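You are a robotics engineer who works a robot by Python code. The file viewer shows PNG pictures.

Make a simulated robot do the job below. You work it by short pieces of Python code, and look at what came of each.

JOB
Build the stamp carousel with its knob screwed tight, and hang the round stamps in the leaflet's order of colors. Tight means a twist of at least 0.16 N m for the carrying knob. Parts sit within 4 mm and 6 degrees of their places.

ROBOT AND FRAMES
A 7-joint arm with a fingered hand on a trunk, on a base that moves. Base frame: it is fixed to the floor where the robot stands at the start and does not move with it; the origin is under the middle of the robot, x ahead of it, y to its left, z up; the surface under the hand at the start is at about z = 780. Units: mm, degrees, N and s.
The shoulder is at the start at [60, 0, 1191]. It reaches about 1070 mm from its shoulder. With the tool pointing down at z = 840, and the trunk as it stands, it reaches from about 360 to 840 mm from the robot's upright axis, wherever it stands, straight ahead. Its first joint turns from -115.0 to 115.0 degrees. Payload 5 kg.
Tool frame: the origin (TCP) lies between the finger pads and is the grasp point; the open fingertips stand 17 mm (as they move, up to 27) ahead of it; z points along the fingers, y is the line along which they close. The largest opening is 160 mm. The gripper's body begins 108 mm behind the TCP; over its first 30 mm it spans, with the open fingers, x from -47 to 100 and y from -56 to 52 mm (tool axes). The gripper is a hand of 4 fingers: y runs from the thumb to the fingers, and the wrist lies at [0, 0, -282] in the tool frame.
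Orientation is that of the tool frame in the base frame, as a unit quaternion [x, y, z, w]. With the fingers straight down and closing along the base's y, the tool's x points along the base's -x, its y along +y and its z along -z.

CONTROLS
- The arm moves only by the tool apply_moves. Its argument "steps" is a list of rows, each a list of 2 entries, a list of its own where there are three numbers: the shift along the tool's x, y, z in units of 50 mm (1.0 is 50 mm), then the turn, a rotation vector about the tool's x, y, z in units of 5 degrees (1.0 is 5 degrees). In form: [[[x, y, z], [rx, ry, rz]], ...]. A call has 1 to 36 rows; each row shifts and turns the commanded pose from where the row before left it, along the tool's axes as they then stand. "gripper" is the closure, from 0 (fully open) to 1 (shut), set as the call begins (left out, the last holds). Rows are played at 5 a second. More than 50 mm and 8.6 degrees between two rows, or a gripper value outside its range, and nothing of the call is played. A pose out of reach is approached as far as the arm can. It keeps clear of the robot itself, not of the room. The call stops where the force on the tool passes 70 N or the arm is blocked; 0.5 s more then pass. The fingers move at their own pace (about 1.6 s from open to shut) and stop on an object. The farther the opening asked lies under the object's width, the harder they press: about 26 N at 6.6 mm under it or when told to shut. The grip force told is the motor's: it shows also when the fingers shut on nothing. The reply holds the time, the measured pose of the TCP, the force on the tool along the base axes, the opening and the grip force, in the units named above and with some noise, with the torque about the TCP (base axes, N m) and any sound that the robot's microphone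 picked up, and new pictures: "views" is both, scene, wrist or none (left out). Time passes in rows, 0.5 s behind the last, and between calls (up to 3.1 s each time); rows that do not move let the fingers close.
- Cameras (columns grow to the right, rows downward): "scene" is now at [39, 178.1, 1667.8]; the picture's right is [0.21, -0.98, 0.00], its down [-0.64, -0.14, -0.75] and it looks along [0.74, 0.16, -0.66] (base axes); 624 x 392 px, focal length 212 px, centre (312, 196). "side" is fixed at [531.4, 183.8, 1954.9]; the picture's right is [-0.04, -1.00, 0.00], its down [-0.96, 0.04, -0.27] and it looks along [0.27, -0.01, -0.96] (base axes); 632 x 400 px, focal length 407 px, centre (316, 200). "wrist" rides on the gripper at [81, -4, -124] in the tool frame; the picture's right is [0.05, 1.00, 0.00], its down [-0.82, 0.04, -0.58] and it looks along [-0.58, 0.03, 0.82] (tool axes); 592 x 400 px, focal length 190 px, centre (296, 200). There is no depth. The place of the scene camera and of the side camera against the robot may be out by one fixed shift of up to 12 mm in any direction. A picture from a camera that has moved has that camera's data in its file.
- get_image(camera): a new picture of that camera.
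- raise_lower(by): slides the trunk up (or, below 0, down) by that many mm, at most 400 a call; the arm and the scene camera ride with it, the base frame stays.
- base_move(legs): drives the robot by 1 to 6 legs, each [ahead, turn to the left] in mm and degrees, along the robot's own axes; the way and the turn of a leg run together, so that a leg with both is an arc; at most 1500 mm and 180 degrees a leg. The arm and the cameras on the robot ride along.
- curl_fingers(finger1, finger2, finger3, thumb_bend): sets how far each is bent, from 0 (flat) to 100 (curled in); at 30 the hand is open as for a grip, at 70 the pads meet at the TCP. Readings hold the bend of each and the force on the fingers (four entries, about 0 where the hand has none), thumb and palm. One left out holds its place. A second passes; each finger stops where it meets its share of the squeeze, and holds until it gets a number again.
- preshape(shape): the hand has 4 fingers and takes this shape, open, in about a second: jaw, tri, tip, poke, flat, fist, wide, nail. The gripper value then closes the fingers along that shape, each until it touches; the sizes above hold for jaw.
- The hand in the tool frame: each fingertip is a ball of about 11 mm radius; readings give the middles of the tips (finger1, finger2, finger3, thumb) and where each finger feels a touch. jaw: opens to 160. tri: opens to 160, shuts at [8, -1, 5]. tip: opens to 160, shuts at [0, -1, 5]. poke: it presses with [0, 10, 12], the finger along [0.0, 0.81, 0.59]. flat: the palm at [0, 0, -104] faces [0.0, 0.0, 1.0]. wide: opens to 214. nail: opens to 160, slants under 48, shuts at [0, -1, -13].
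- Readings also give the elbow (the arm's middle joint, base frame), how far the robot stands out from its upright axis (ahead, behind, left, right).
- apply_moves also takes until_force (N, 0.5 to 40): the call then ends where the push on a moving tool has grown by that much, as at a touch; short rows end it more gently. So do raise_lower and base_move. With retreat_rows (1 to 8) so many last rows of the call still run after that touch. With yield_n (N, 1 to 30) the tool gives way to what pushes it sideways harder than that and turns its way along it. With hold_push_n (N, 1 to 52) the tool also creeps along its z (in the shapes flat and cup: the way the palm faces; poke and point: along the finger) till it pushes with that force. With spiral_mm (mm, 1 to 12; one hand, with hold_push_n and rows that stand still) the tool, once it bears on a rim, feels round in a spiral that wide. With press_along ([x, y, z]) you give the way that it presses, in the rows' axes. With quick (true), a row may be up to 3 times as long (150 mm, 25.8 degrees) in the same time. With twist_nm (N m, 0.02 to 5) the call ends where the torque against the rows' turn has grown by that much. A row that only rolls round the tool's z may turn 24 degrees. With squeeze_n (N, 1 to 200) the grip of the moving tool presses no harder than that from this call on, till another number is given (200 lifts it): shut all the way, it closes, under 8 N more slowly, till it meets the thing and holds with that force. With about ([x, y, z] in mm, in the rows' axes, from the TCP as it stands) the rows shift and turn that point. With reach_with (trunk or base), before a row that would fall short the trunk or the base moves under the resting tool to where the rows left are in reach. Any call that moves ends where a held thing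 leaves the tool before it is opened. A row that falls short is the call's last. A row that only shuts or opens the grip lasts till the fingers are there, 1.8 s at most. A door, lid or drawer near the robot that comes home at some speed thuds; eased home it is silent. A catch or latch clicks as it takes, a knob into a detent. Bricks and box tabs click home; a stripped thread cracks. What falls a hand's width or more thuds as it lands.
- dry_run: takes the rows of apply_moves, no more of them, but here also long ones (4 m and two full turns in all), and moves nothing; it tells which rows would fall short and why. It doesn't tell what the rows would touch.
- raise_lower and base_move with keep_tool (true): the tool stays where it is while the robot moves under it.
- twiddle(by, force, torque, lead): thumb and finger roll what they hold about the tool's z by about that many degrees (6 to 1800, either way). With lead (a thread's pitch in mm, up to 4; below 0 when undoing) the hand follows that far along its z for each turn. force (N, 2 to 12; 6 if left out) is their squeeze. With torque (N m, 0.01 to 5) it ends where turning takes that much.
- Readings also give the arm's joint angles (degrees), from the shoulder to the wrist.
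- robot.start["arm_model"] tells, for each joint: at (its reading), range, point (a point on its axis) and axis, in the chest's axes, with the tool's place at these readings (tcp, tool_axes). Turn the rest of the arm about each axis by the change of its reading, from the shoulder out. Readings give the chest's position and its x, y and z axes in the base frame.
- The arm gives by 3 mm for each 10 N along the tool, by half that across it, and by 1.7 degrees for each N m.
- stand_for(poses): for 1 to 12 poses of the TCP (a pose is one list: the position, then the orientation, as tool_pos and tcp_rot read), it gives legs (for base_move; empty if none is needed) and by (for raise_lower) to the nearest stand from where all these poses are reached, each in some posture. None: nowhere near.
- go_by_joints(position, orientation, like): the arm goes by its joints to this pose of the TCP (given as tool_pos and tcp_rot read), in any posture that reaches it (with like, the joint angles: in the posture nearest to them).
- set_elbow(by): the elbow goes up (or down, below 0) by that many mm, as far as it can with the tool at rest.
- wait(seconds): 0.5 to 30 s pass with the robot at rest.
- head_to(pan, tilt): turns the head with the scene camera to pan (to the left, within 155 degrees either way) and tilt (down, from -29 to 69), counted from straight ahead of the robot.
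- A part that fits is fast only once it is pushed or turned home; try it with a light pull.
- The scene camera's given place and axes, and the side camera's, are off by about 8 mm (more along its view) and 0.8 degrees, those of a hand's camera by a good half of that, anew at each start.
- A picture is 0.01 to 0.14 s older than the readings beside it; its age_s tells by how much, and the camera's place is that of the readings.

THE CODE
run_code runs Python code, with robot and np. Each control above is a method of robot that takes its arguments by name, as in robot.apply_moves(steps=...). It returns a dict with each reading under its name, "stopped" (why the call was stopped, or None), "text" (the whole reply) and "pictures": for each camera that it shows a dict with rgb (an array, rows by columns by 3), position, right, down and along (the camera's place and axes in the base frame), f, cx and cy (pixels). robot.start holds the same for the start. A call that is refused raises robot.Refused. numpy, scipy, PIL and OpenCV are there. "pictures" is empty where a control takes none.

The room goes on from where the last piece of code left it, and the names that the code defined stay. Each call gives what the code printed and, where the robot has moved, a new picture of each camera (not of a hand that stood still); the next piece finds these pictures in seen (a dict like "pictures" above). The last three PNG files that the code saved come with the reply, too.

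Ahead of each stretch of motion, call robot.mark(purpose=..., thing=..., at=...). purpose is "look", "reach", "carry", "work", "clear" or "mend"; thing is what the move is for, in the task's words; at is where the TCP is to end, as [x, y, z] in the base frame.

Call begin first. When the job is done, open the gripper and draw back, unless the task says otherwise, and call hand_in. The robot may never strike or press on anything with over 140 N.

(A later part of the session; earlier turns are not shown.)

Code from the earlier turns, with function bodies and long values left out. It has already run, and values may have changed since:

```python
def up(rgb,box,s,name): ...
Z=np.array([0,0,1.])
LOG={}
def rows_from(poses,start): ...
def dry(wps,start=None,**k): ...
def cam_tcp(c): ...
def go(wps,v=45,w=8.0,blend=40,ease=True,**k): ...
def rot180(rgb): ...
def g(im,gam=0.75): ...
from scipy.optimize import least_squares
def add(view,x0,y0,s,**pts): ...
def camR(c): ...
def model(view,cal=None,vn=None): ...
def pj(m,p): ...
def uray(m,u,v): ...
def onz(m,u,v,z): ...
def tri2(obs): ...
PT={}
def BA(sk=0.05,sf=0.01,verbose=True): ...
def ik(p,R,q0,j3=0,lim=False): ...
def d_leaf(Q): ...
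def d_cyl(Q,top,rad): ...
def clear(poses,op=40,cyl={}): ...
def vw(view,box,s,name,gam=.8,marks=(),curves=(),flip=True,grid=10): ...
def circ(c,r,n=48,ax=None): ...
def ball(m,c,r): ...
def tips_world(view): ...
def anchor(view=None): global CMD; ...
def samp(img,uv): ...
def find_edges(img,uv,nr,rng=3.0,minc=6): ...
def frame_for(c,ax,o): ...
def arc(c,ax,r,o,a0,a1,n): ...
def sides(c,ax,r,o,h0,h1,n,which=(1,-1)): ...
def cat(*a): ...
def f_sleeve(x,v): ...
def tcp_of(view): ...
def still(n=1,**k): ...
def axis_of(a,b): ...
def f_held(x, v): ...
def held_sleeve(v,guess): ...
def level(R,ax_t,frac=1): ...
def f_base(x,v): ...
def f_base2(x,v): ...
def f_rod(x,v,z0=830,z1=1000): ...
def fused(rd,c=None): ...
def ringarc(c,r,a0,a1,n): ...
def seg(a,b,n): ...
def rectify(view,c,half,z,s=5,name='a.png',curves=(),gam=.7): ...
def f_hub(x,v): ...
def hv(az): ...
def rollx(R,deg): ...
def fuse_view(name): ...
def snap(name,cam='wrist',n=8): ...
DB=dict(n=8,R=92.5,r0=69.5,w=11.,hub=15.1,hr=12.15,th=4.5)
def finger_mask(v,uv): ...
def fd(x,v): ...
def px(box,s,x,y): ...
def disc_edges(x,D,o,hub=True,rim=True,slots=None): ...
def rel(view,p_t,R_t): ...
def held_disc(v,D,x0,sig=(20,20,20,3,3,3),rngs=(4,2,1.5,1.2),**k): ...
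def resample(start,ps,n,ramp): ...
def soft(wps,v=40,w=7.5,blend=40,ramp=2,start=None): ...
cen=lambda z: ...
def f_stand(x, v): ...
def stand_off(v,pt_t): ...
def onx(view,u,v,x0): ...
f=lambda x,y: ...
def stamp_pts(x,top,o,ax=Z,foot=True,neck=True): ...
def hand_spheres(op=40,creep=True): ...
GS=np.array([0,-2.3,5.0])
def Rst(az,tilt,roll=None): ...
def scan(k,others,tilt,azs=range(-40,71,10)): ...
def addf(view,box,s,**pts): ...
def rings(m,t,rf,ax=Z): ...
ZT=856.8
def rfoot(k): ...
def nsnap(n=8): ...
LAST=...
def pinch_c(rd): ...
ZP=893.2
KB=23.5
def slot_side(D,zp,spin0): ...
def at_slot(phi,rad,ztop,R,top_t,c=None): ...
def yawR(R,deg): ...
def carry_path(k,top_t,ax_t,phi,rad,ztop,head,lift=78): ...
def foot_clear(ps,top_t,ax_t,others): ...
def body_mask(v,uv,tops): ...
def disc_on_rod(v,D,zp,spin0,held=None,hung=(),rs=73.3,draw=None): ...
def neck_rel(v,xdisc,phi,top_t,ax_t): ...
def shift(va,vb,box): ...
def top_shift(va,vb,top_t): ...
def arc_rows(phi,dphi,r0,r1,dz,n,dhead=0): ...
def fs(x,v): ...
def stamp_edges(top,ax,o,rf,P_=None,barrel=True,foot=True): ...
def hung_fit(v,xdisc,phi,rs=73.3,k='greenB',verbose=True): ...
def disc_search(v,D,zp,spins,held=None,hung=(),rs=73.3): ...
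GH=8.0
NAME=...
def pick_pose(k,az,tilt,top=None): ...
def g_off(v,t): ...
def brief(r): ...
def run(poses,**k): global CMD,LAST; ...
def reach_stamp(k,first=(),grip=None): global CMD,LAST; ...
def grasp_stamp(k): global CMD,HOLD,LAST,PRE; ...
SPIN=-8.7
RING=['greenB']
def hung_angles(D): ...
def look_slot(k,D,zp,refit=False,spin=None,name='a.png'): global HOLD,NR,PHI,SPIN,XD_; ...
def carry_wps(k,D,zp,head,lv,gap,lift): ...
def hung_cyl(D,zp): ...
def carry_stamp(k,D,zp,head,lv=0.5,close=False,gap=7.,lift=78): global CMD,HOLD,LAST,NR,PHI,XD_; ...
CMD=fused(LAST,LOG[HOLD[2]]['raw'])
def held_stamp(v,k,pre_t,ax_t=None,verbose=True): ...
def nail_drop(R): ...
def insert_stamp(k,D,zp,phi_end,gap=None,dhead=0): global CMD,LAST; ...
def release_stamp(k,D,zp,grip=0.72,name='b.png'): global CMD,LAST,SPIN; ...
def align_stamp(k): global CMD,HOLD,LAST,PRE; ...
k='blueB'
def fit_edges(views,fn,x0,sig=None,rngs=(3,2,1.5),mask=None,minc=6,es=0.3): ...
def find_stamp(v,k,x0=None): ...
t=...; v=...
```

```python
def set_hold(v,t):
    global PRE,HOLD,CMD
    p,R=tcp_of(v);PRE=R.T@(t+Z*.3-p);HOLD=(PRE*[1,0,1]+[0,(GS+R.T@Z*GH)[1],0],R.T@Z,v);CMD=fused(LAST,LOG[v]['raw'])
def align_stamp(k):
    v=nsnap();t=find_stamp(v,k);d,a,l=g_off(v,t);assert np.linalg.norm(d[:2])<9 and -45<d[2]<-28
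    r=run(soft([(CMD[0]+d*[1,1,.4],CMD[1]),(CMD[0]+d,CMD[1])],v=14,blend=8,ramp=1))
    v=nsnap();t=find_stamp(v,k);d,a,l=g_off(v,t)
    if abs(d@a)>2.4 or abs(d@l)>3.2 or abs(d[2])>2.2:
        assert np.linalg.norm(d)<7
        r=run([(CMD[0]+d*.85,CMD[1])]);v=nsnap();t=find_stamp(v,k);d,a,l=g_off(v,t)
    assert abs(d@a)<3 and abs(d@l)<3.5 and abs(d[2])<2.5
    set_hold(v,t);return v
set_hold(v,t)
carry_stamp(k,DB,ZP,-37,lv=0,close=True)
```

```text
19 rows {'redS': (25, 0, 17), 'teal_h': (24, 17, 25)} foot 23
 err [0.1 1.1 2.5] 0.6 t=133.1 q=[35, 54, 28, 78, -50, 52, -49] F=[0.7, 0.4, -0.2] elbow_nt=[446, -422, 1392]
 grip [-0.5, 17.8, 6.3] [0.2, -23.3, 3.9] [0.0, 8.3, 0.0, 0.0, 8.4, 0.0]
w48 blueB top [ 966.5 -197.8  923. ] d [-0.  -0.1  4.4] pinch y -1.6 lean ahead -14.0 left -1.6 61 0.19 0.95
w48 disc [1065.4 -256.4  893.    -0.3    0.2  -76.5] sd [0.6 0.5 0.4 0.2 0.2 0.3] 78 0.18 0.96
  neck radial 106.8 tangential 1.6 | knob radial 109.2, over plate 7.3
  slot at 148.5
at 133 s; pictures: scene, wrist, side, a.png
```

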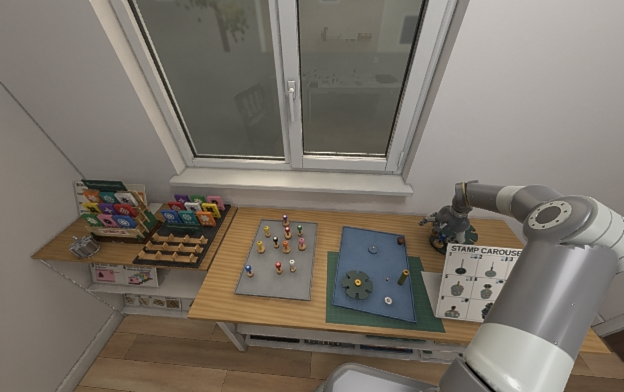

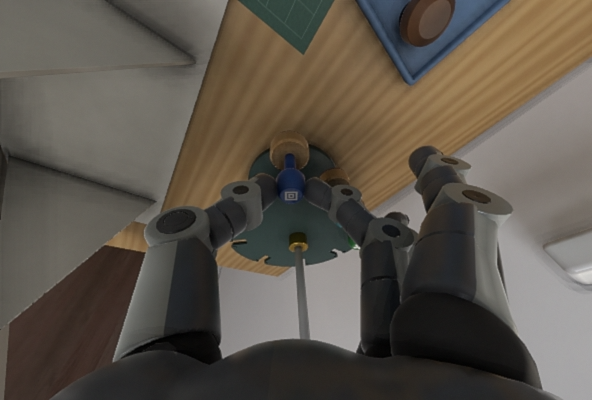

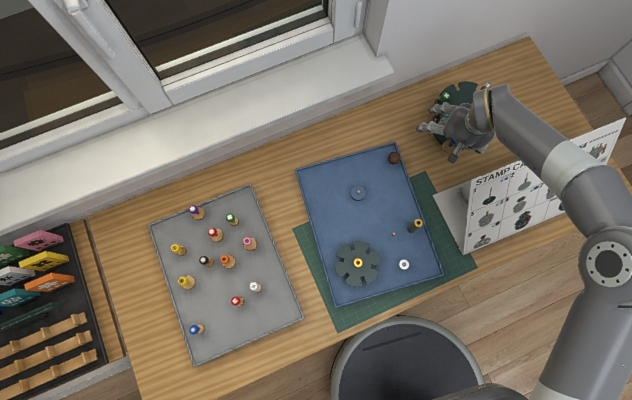

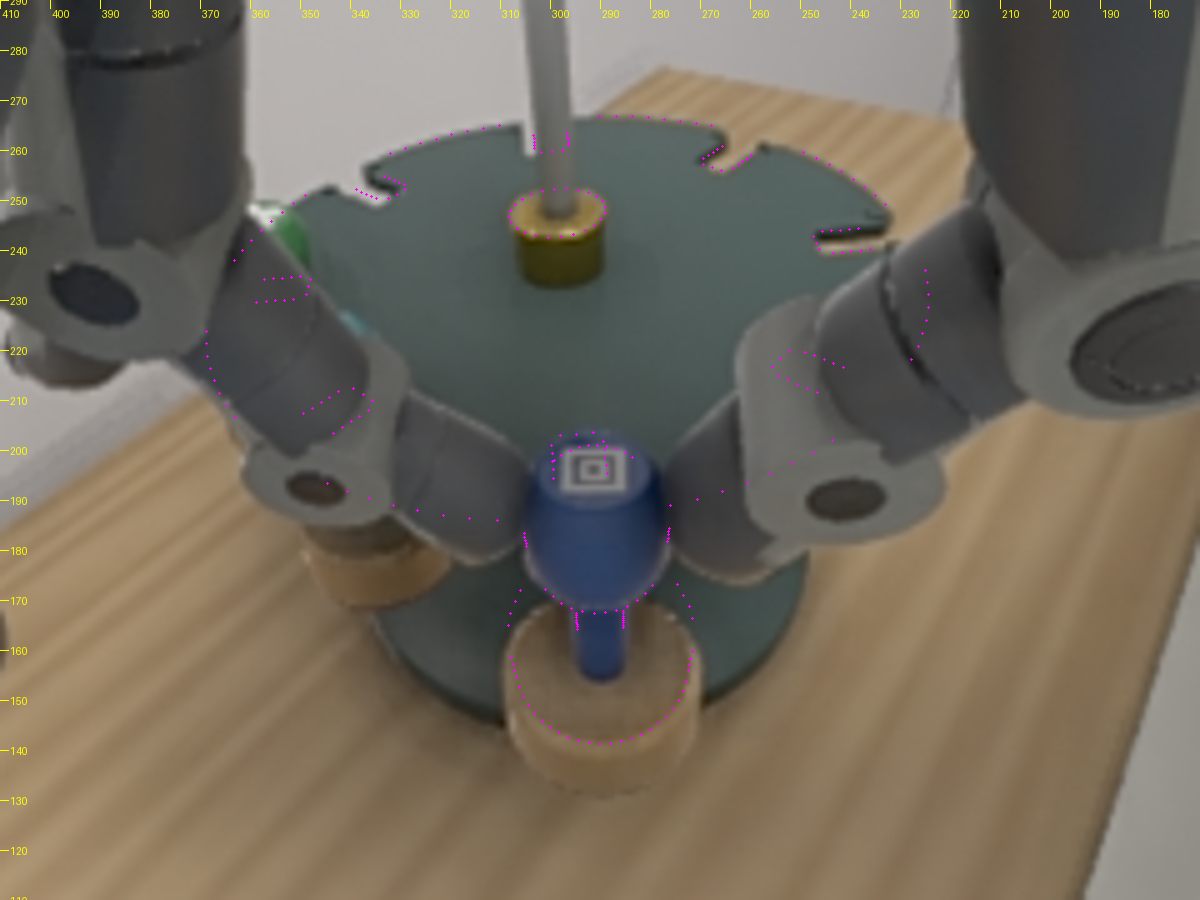

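```python
def held_stamp(v,k,pre_t,ax_t=None,verbose=True):
    p,R=tcp_of(v);pc=pinch_c(LOG[v]['read']);m=model(v)
    t0=np.array(PRE,float);a0=R.T@Z if ax_t is None else ax_t
    t0=t0+[0,pc[1]-(t0-a0*GH)[1],0];t0=p+R@t0;vd=(t0-m[0])/np.linalg.norm(t0-m[0]);e1=np.cross(vd,Z);e1/=np.linalg.norm(e1);B=np.stack([vd,e1,np.cross(vd,e1)],1)
    fn=lambda x,v:stamp_edges(t0+B@x[:3],axis_of(x[3],x[4]),m[0],rfoot(k)+x[5],barrel=False)
    l=R[:,1].copy();l[2]=0;l/=np.linalg.norm(l);a=np.cross(l,Z);res=[]
    for da,dl in((0,0),(3,0),(-3,0),(0,3),(0,-3),(0,6),(0,-6),(6,0),(-6,0)):
        ai=R@a0+np.radians(da)*a+np.radians(dl)*l;ai/=np.linalg.norm(ai)
        x,sd,inf=fit_edges([v],fn,[0,0,0,-np.degrees(ai[1]),np.degrees(ai[0]),0],sig=[.05,1.5,1.5,3,3,.1],rngs=(2.5,1.5,1.2),minc=5)
        ax=axis_of(x[3],x[4]);dev=np.degrees((ax-R@a0)@a)
        sc_=inf['n']*inf['inl']-20*inf['med']-1.2*abs(dev)-1.5*np.linalg.norm(x[:3])
        res.append((sc_,x,sd,inf,dev))
    res.sort(key=lambda z:-z[0])
    _,x,sd,inf,dev=res[0];ax=axis_of(x[3],x[4]);t=t0+B@x[:3]
    if verbose:print(v,k,'top',t.round(1),'d',x[:3].round(1),'pinch y %.1f lean ahead %.1f left %.1f'%(pc[1],np.degrees(ax@a),np.degrees(ax@l)),inf['n'],round(inf['med'],2),round(inf['inl'],2),'| alts',[(round(z[0]),round(z[4],1)) for z in res[:5]])
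    return R.T@(t-p),R.T@ax,fn(x,v)[0]
p,R=tcp_of('w48')
HOLD=(np.array(PRE),R.T@Z,'w48')
look_slot('blueB',DB,ZP,refit=True)
```

```text
w49 blueB top [ 968.2 -199.   925.2] d [-0.  -0.1  1.4] pinch y -1.6 lean ahead -1.0 left -0.8 60 0.27 0.87 | alts [(43, np.float64(-1.0)), (41, np.float64(-0.9)), (41, np.float64(-0.8)), (38, np.float64(-2.4)), (27, np.float64(0.7))]
w49 disc [1065.4 -256.4  893.    -0.3    0.2  -76.5] sd [0.6 0.5 0.4 0.2 0.2 0.3] 78 0.19 0.96
  neck radial 112.3 tangential 1.4 | knob radial 112.4, over plate 8.7
  slot at 148.5
at 133 s; pictures: a.png
```

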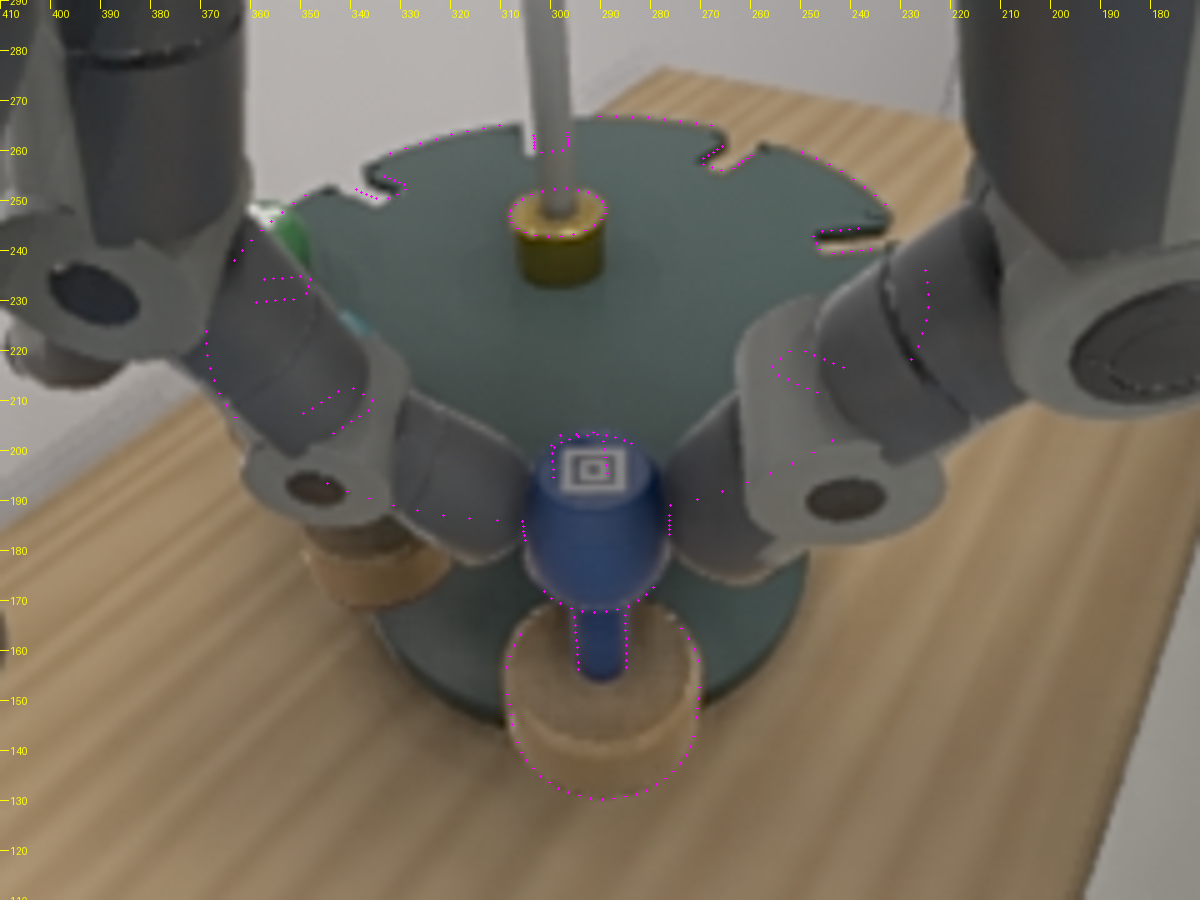

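```python
robot.mark(purpose='carry',thing='big blue stamp into its slot',at=at_slot(PHI,DB['r0']+5.5,ZP+KB+7,CMD[1],HOLD[0])[0].round().tolist())
insert_stamp('blueB',DB,ZP,104)
```

```text
nail under knob -0.7 {'greenB_h': (17, 7, 25), 'teal_h': (4, 7, 2)} {}
 err [-0.1 -0.5  1.1] 0.1 t=135.3 q=[35, 59, 28, 68, -50, 57, -55] F=[0.2, 0.0, -1.0] elbow_nt=[467, -435, 1362]
 err [-2.4 -0.7  2. ] 0.2 t=137.6 q=[28, 66, 26, 53, -50, 65, -59] F=[-0.2, -0.2, 0.1] elbow_nt=[500, -411, 1319]
  top shift (array([ 1.55, -0.07], dtype=float32), 0.96)
w50 disc [1064.8 -255.1  893.9   -0.4    0.2 -118.1] sd [0.2 0.3 0.3 0.2 0.1 0.1] 68 0.25 0.94
  neck radial 69.8 tangential -2.3 | knob radial 69.9, over plate 1.5
  slot at 106.9
at 138 s; pictures: scene, wrist, side, a.png
```

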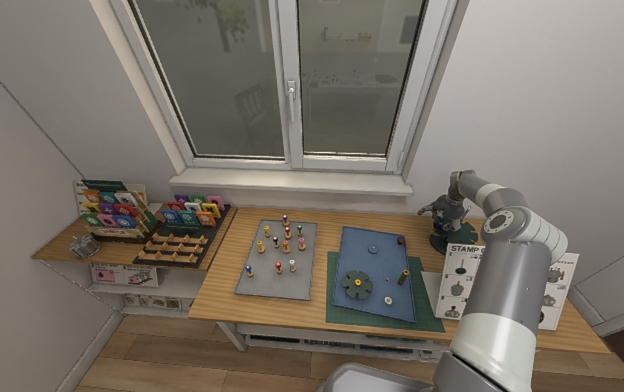

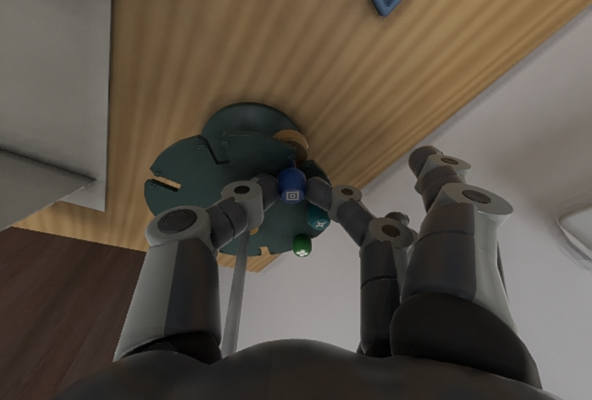

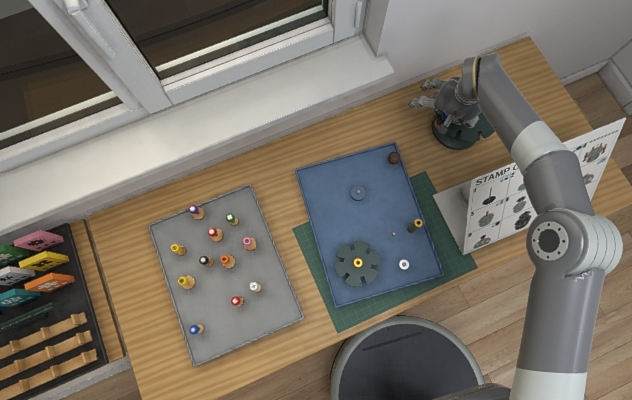

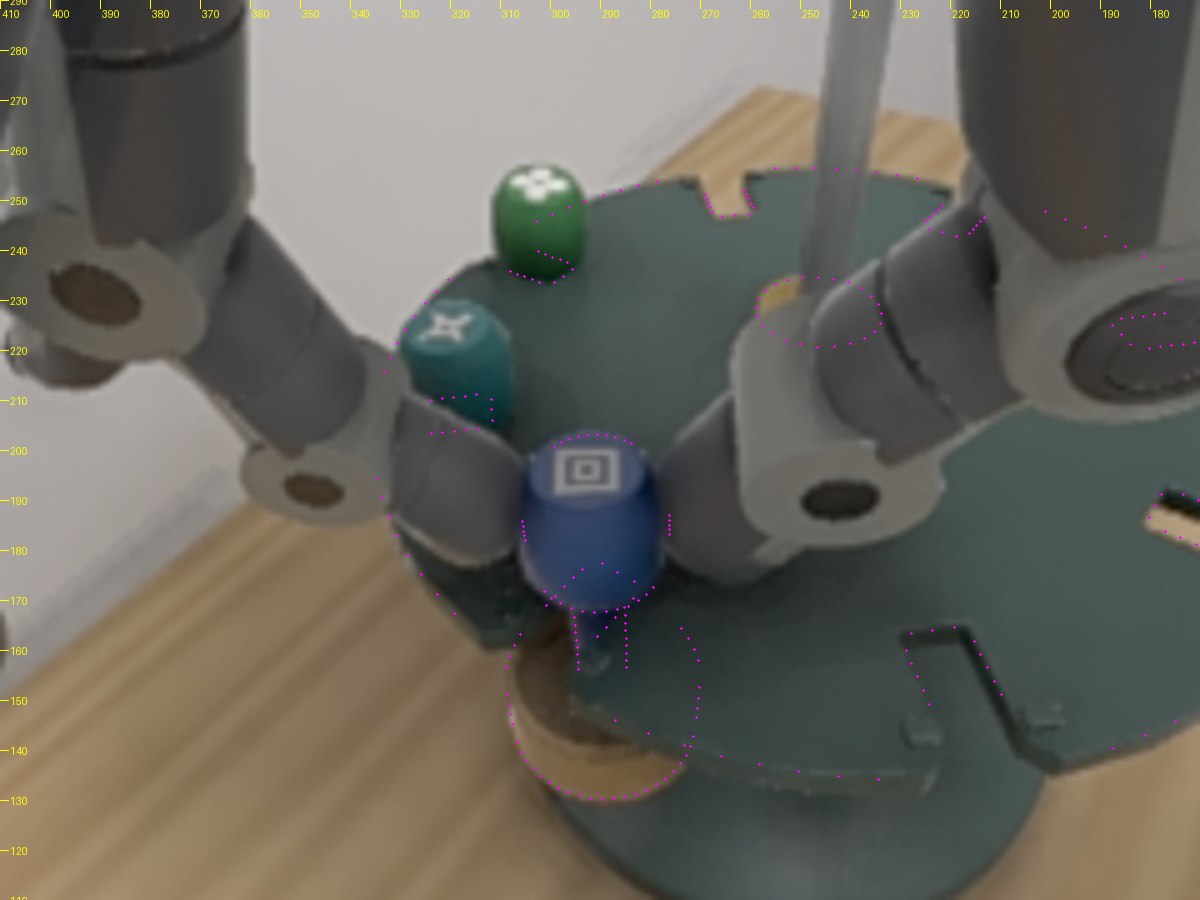

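```python
release_stamp('blueB',DB,ZP)
```

```text
err [ 0.  -0.7  2.4] 0.2 t=140.2 q=[30, 60, 29, 60, -52, 66, -57] F=[-0.5, 0.3, 0.8] elbow_nt=[487, -410, 1356]
w51 disc [1064.7 -254.4  894.3   -0.3    0.1 -118.2] sd [0.2 0.3 0.3 0.2 0.2 0.1] 80 0.24 0.97
  disc turned by -0.2 on release
  hung teal: radial 73.6 tangential 0.5 top over plate 23.1 [1.1 0.6 1.2] 20 0.12
  hung blueB: radial 73.3 tangential -0.7 top over plate 23.7 [0.7 0.5 1.2] 24 0.32
at 140 s; pictures: scene, wrist, side, b.png
```

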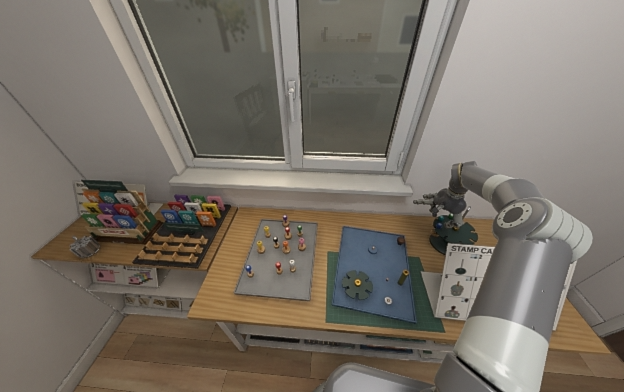

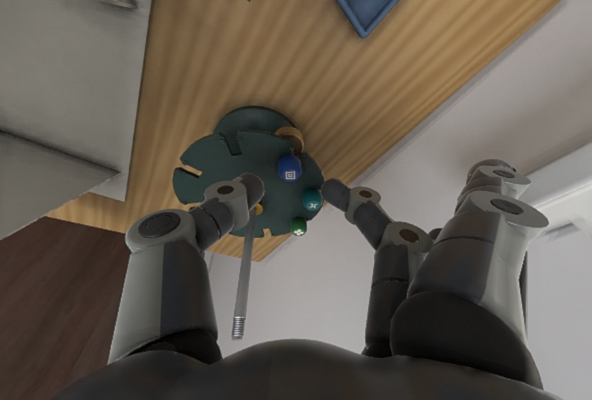

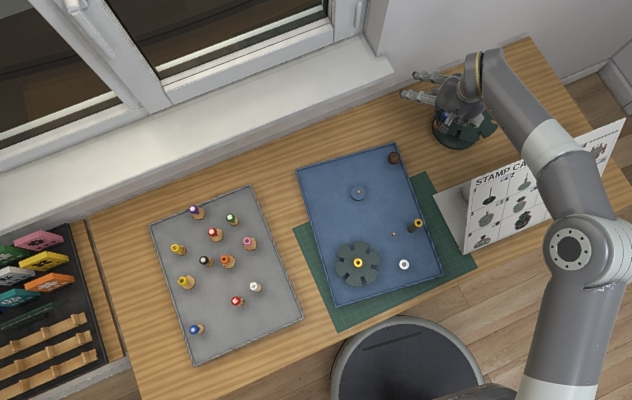

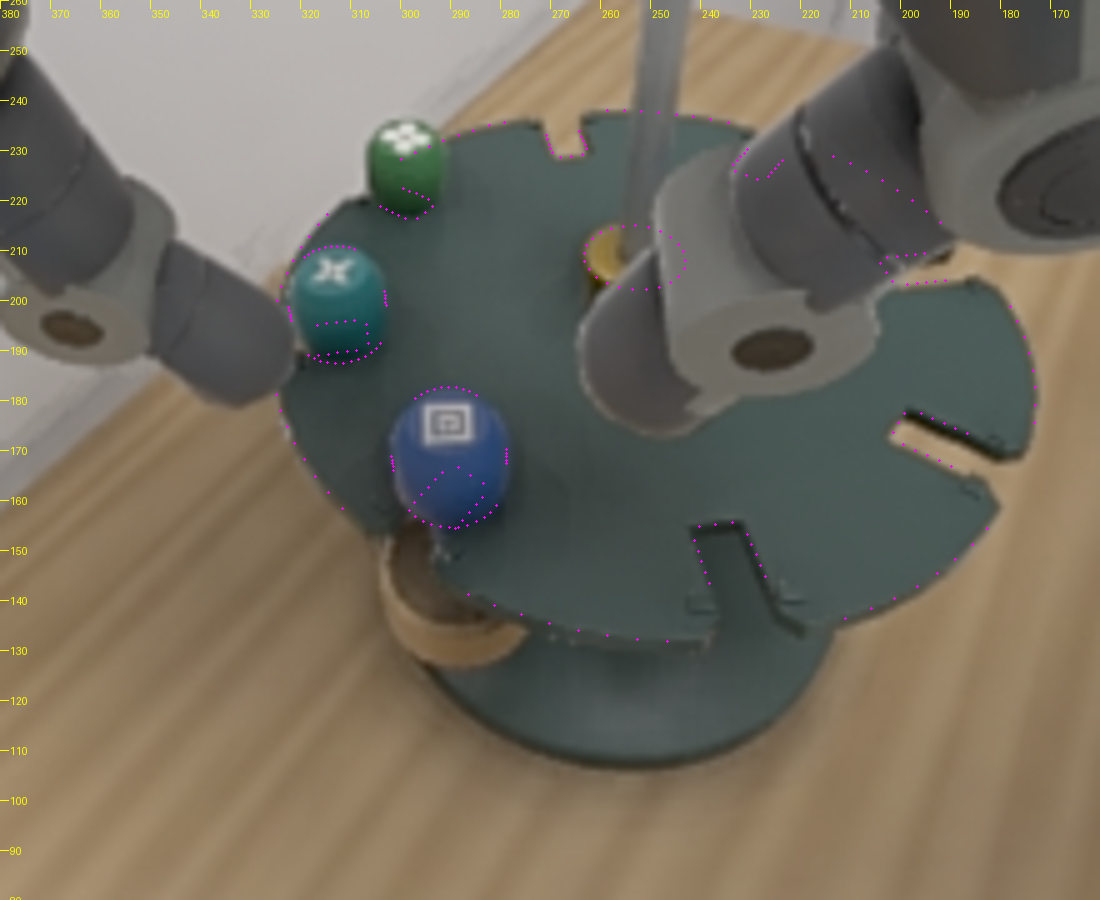

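```python
reach_stamp('purple')
v=align_stamp('purple')
vw(v,(170,110,410,290),4,'a.png',gam=.7)
```

```text
19 rows {'purple': 19}
 err [ 2.7  0.9 -1.5] 0.2 t=144.5 q=[-28, 74, 31, 45, -68, 55, -47] F=[-0.4, 0.4, 0.3] elbow_nt=[544, -59, 1266]
w52 purple vs map [1.5 1.9] 78 0.19 0.9
  knob from pinch: ahead 0.0 left 1.6 up -34.2
 err [ 3.3  0.9 -2. ] 0.1 t=145.7 q=[-29, 78, 30, 44, -68, 53, -46] F=[0.2, 0.6, -0.1] elbow_nt=[548, -51, 1245]
w53 purple vs map [2.4 1.7] 80 0.15 0.89
  knob from pinch: ahead 0.4 left 0.1 up 0.8
at 146 s; pictures: scene, wrist, side, a.png
```

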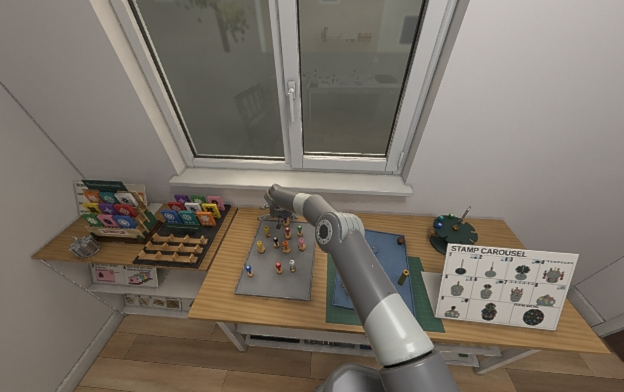

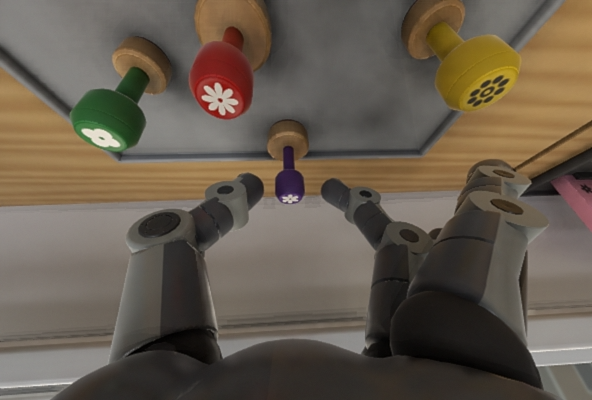

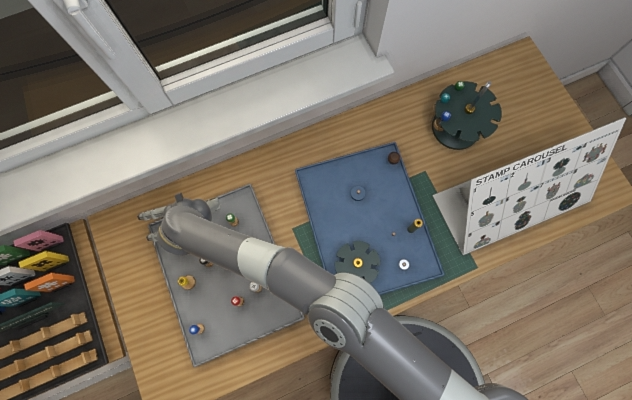

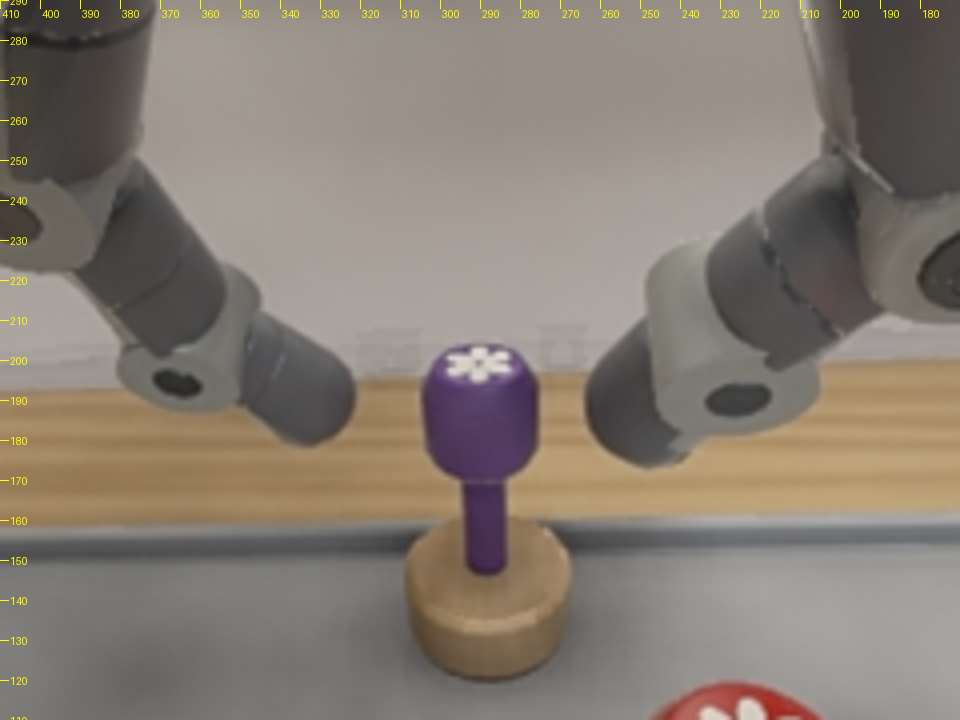

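```python
carry_stamp('purple',DB,ZP,-37,lv=0,close=True)
```

```text
21 rows {'blueB_h': (25, 19, 25)} foot 20
 err [-2.7  4.1  3.4] 0.3 t=151.8 q=[26, 46, 16, 92, -63, 32, -18] F=[0.1, -0.1, 0.1] elbow_nt=[454, -371, 1434]
 grip [0.3, 17.9, 5.5] [0.4, -24.3, 3.9] [0.0, 8.5, 0.0, 0.1, 8.7, 0.0]
w54 purple top [ 964.5 -198.2  925.2] d [ 0.  -0.8  1.5] pinch y -2.0 lean ahead -3.2 left 0.5 60 0.35 0.85 | alts [(38, np.float64(-3.0)), (37, np.float64(-1.1)), (37, np.float64(-2.9)), (35, np.float64(-2.7)), (34, np.float64(-2.7))]
w54 disc [1064.7 -255.5  892.8   -0.2    0.2 -118. ] sd [0.9 0.7 0.4 0.2 0.2 0.3] 67 0.24 0.97
  neck radial 113.6 tangential -2.9 | knob radial 114.1, over plate 8.7
  slot at 152.0
at 152 s; pictures: scene, wrist, side, a.png
```

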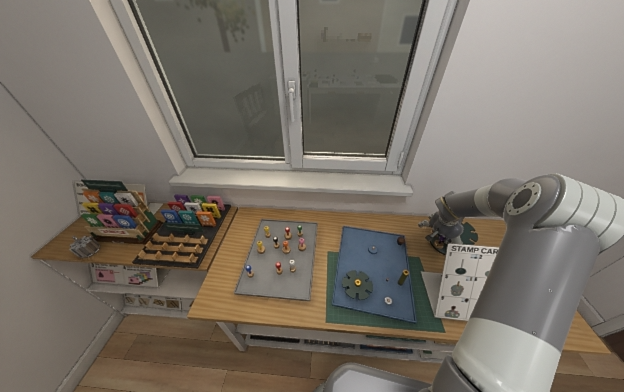

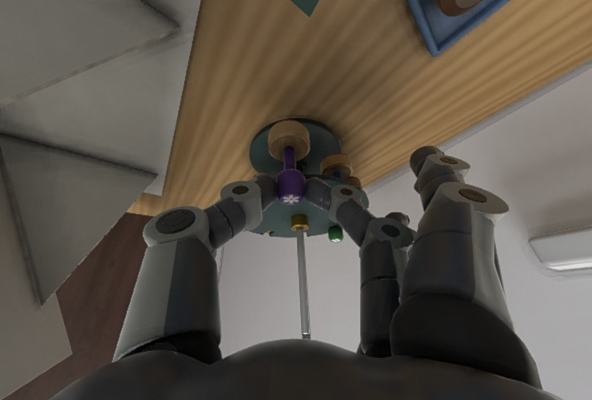

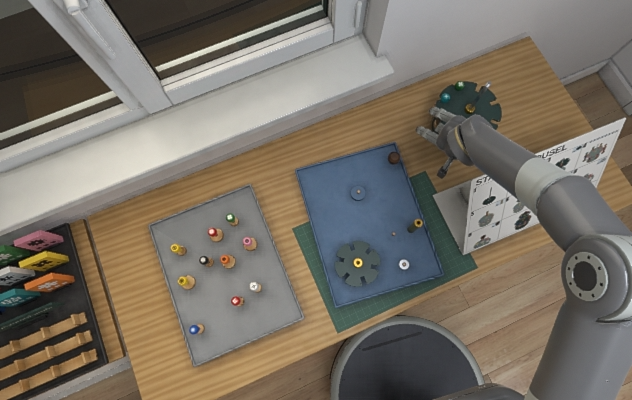

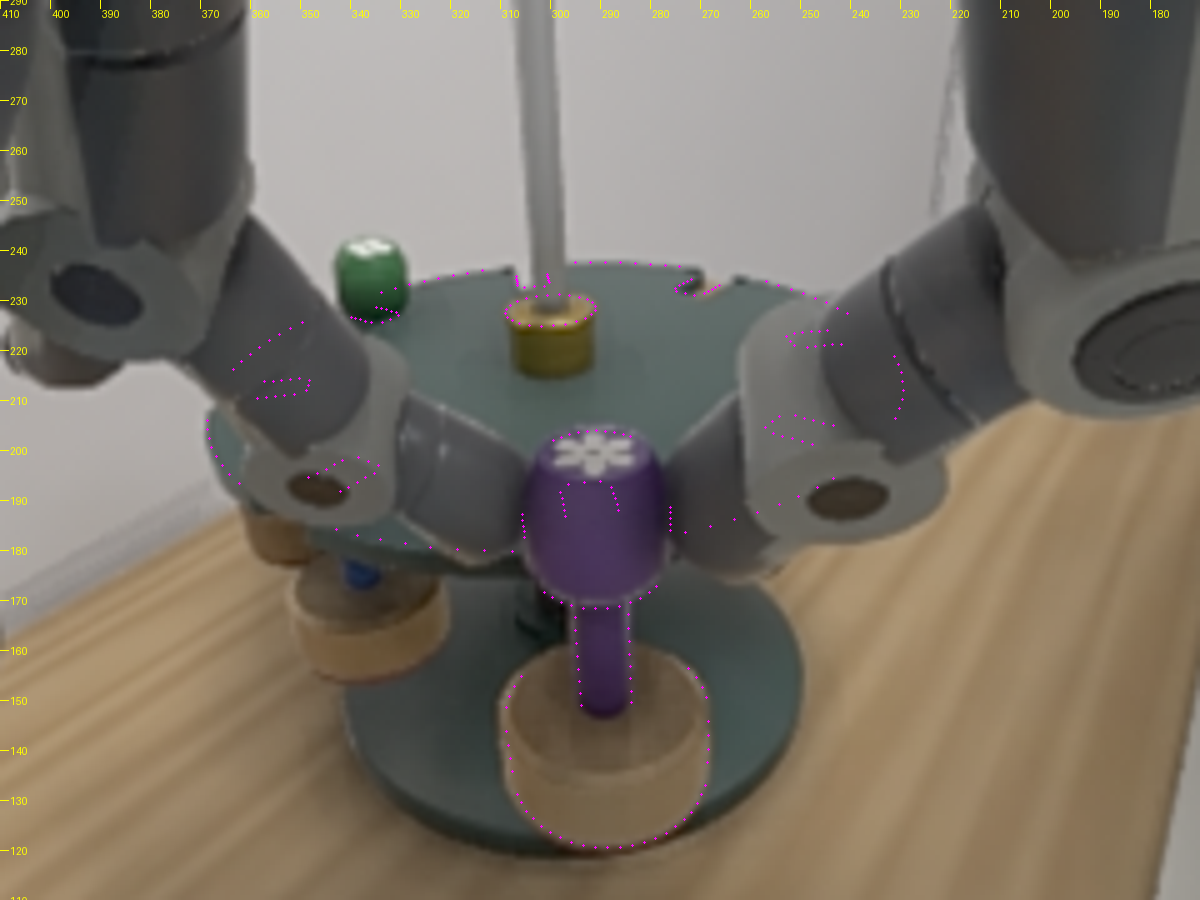

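```python
insert_stamp('purple',DB,ZP,104)
```

```text
nail under knob 1.5 {'teal_h': (14, 7, 25), 'blueB_h': (1, 7, 2)} {}
 err [-0.8 -0.   1.7] 0.1 t=154.0 q=[29, 51, 18, 83, -60, 36, -27] F=[-0.2, 0.0, 0.2] elbow_nt=[461, -395, 1408]
 err [-1.5  1.1  2.9] 0.2 t=156.6 q=[25, 58, 21, 71, -62, 44, -31] F=[-0.6, 0.5, 0.0] elbow_nt=[492, -388, 1366]
  top shift (array([1.54, 0.  ], dtype=float32), 0.97)
w55 disc [1065.  -255.5  893.2   -0.6   -0.1 -164. ] sd [0.2 0.5 0.3 0.2 0.1 0.2] 50 0.17 0.98
  neck radial 69.6 tangential -3.3 | knob radial 69.8, over plate 3.7
  slot at 106.0
at 157 s; pictures: scene, wrist, side, a.png
```

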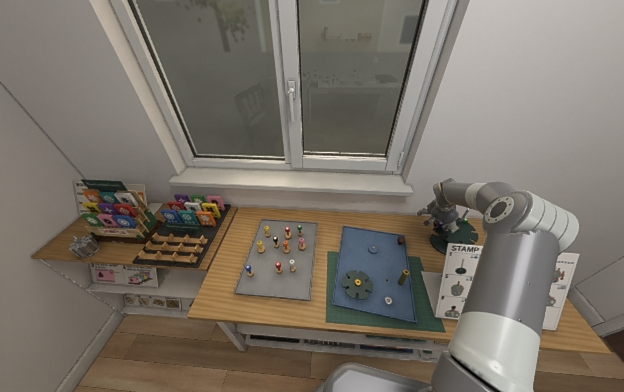

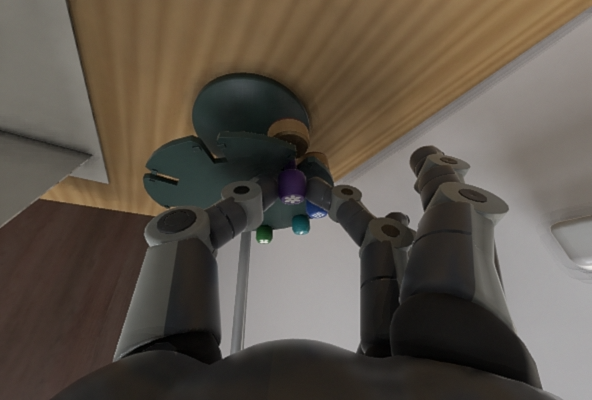

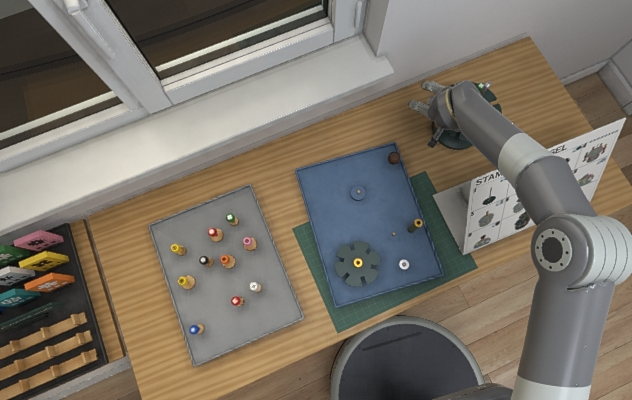

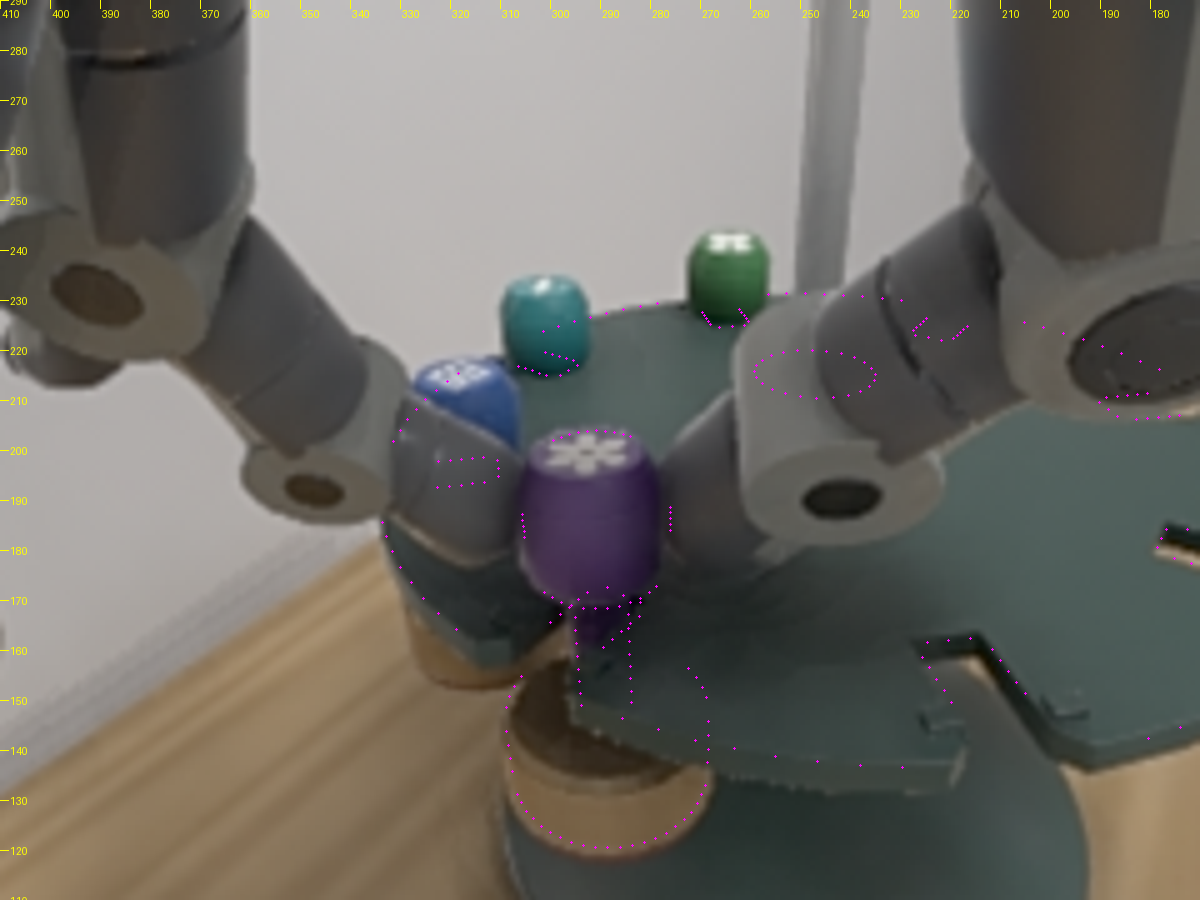

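```python
release_stamp('purple',DB,ZP)
```

```text
err [-0.3 -0.3  1.7] 0.3 t=159.3 q=[25, 52, 21, 76, -60, 45, -31] F=[0.6, -0.1, 0.7] elbow_nt=[478, -380, 1402]
w56 disc [1064.4 -255.   893.7   -0.2    0.  -164.1] sd [0.2 0.4 0.4 0.2 0.2 0.2] 54 0.15 1.0
  disc turned by -0.1 on release
  hung blueB: radial 73.0 tangential 1.0 top over plate 23.3 [1.3 0.8 1.1] 22 0.11
  hung purple: radial 73.3 tangential -0.5 top over plate 23.8 [1.  0.7 1.2] 23 0.24
at 159 s; pictures: scene, wrist, side, b.png
```

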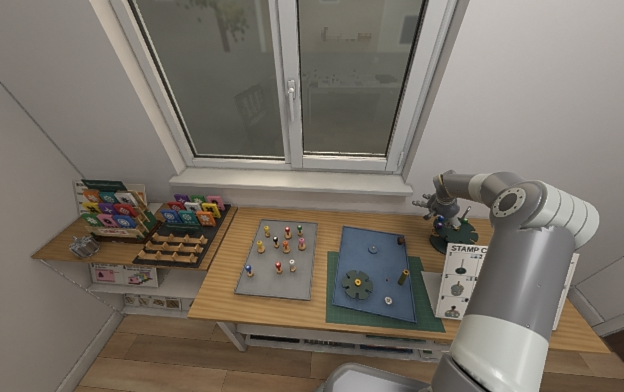

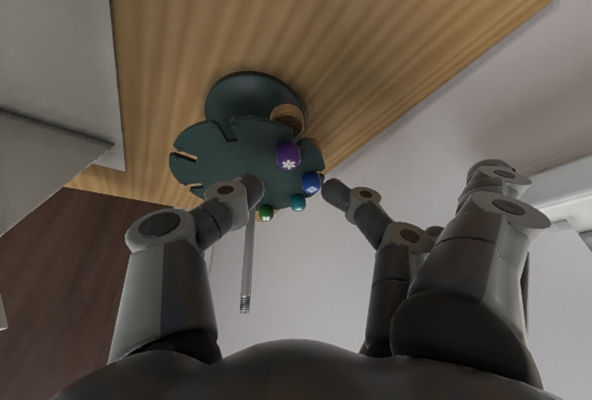

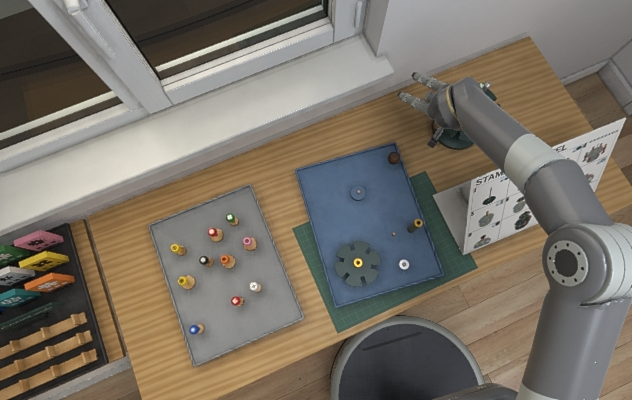

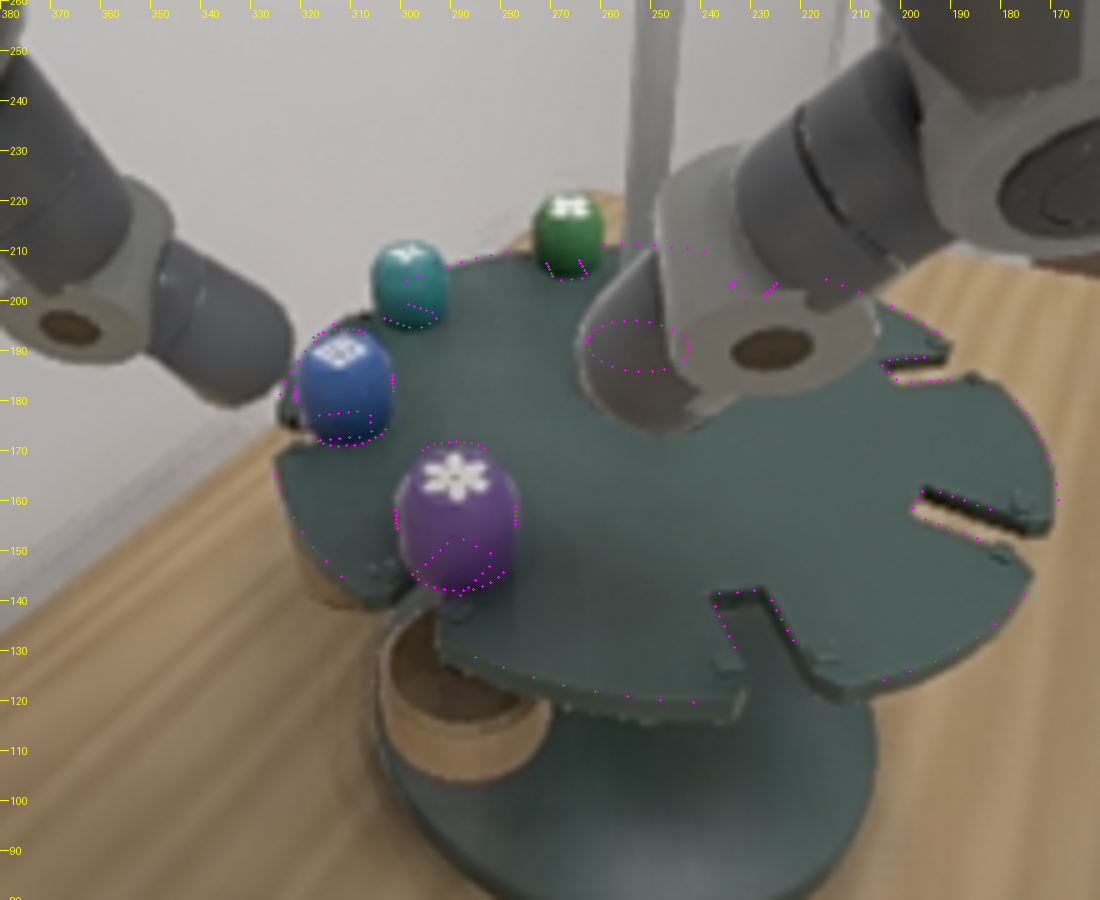

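```python
reach_stamp('pink')
v=align_stamp('pink')
vw(v,(170,110,410,290),3,'b.png',gam=.7)
carry_stamp('pink',DB,ZP,-37,lv=0,close=True)
```

```text
16 rows {'redB': 23, 'pink': 19}
 err [-1.9 -0.6  2.6] 0.2 t=163.0 q=[-18, 55, 31, 82, -63, 56, -8] F=[-0.1, -1.3, 0.2] elbow_nt=[526, -130, 1386]
w57 pink vs map [1.2 0.8] 84 0.2 0.85
  knob from pinch: ahead 3.1 left 2.2 up -38.5
 err [-2.1  2.3  3.9] 0.4 t=164.1 q=[-19, 59, 29, 80, -64, 54, -6] F=[-0.2, -0.4, 0.3] elbow_nt=[535, -119, 1359]
w58 pink vs map [0.7 1.2] 79 0.25 0.8
  knob from pinch: ahead -0.0 left -2.7 up -1.4
18 rows {'redB': (27, 0, 17), 'purple_h': (23, 16, 25)} foot 43
 err [ 1.6 -2.8 -3.1] 0.2 t=169.8 q=[36, 54, 29, 78, -51, 52, -48] F=[-0.2, -0.4, -0.3] elbow_nt=[448, -430, 1390]
 grip [0.5, 17.7, 5.6] [-0.5, -23.9, 3.6] [0.0, 8.6, 0.0, 0.0, 8.6, 0.0]
w59 pink top [ 970.3 -203.   920.4] d [-0.  -0.5  0.4] pinch y -1.9 lean ahead -0.7 left 1.9 65 0.31 0.82 | alts [(45, np.float64(-0.6)), (44, np.float64(-1.7)), (43, np.float64(-1.5)), (41, np.float64(-0.4)), (41, np.float64(-0.1))]
w59 disc [1064.8 -255.5  893.3   -0.1    0.1 -164.3] sd [0.8 0.5 0.5 0.2 0.2 0.4] 65 0.16 0.97
  neck radial 107.9 tangential 1.5 | knob radial 107.9, over plate 3.7
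  slot at 150.7
at 170 s; pictures: scene, wrist, side, b.png, a.png
```

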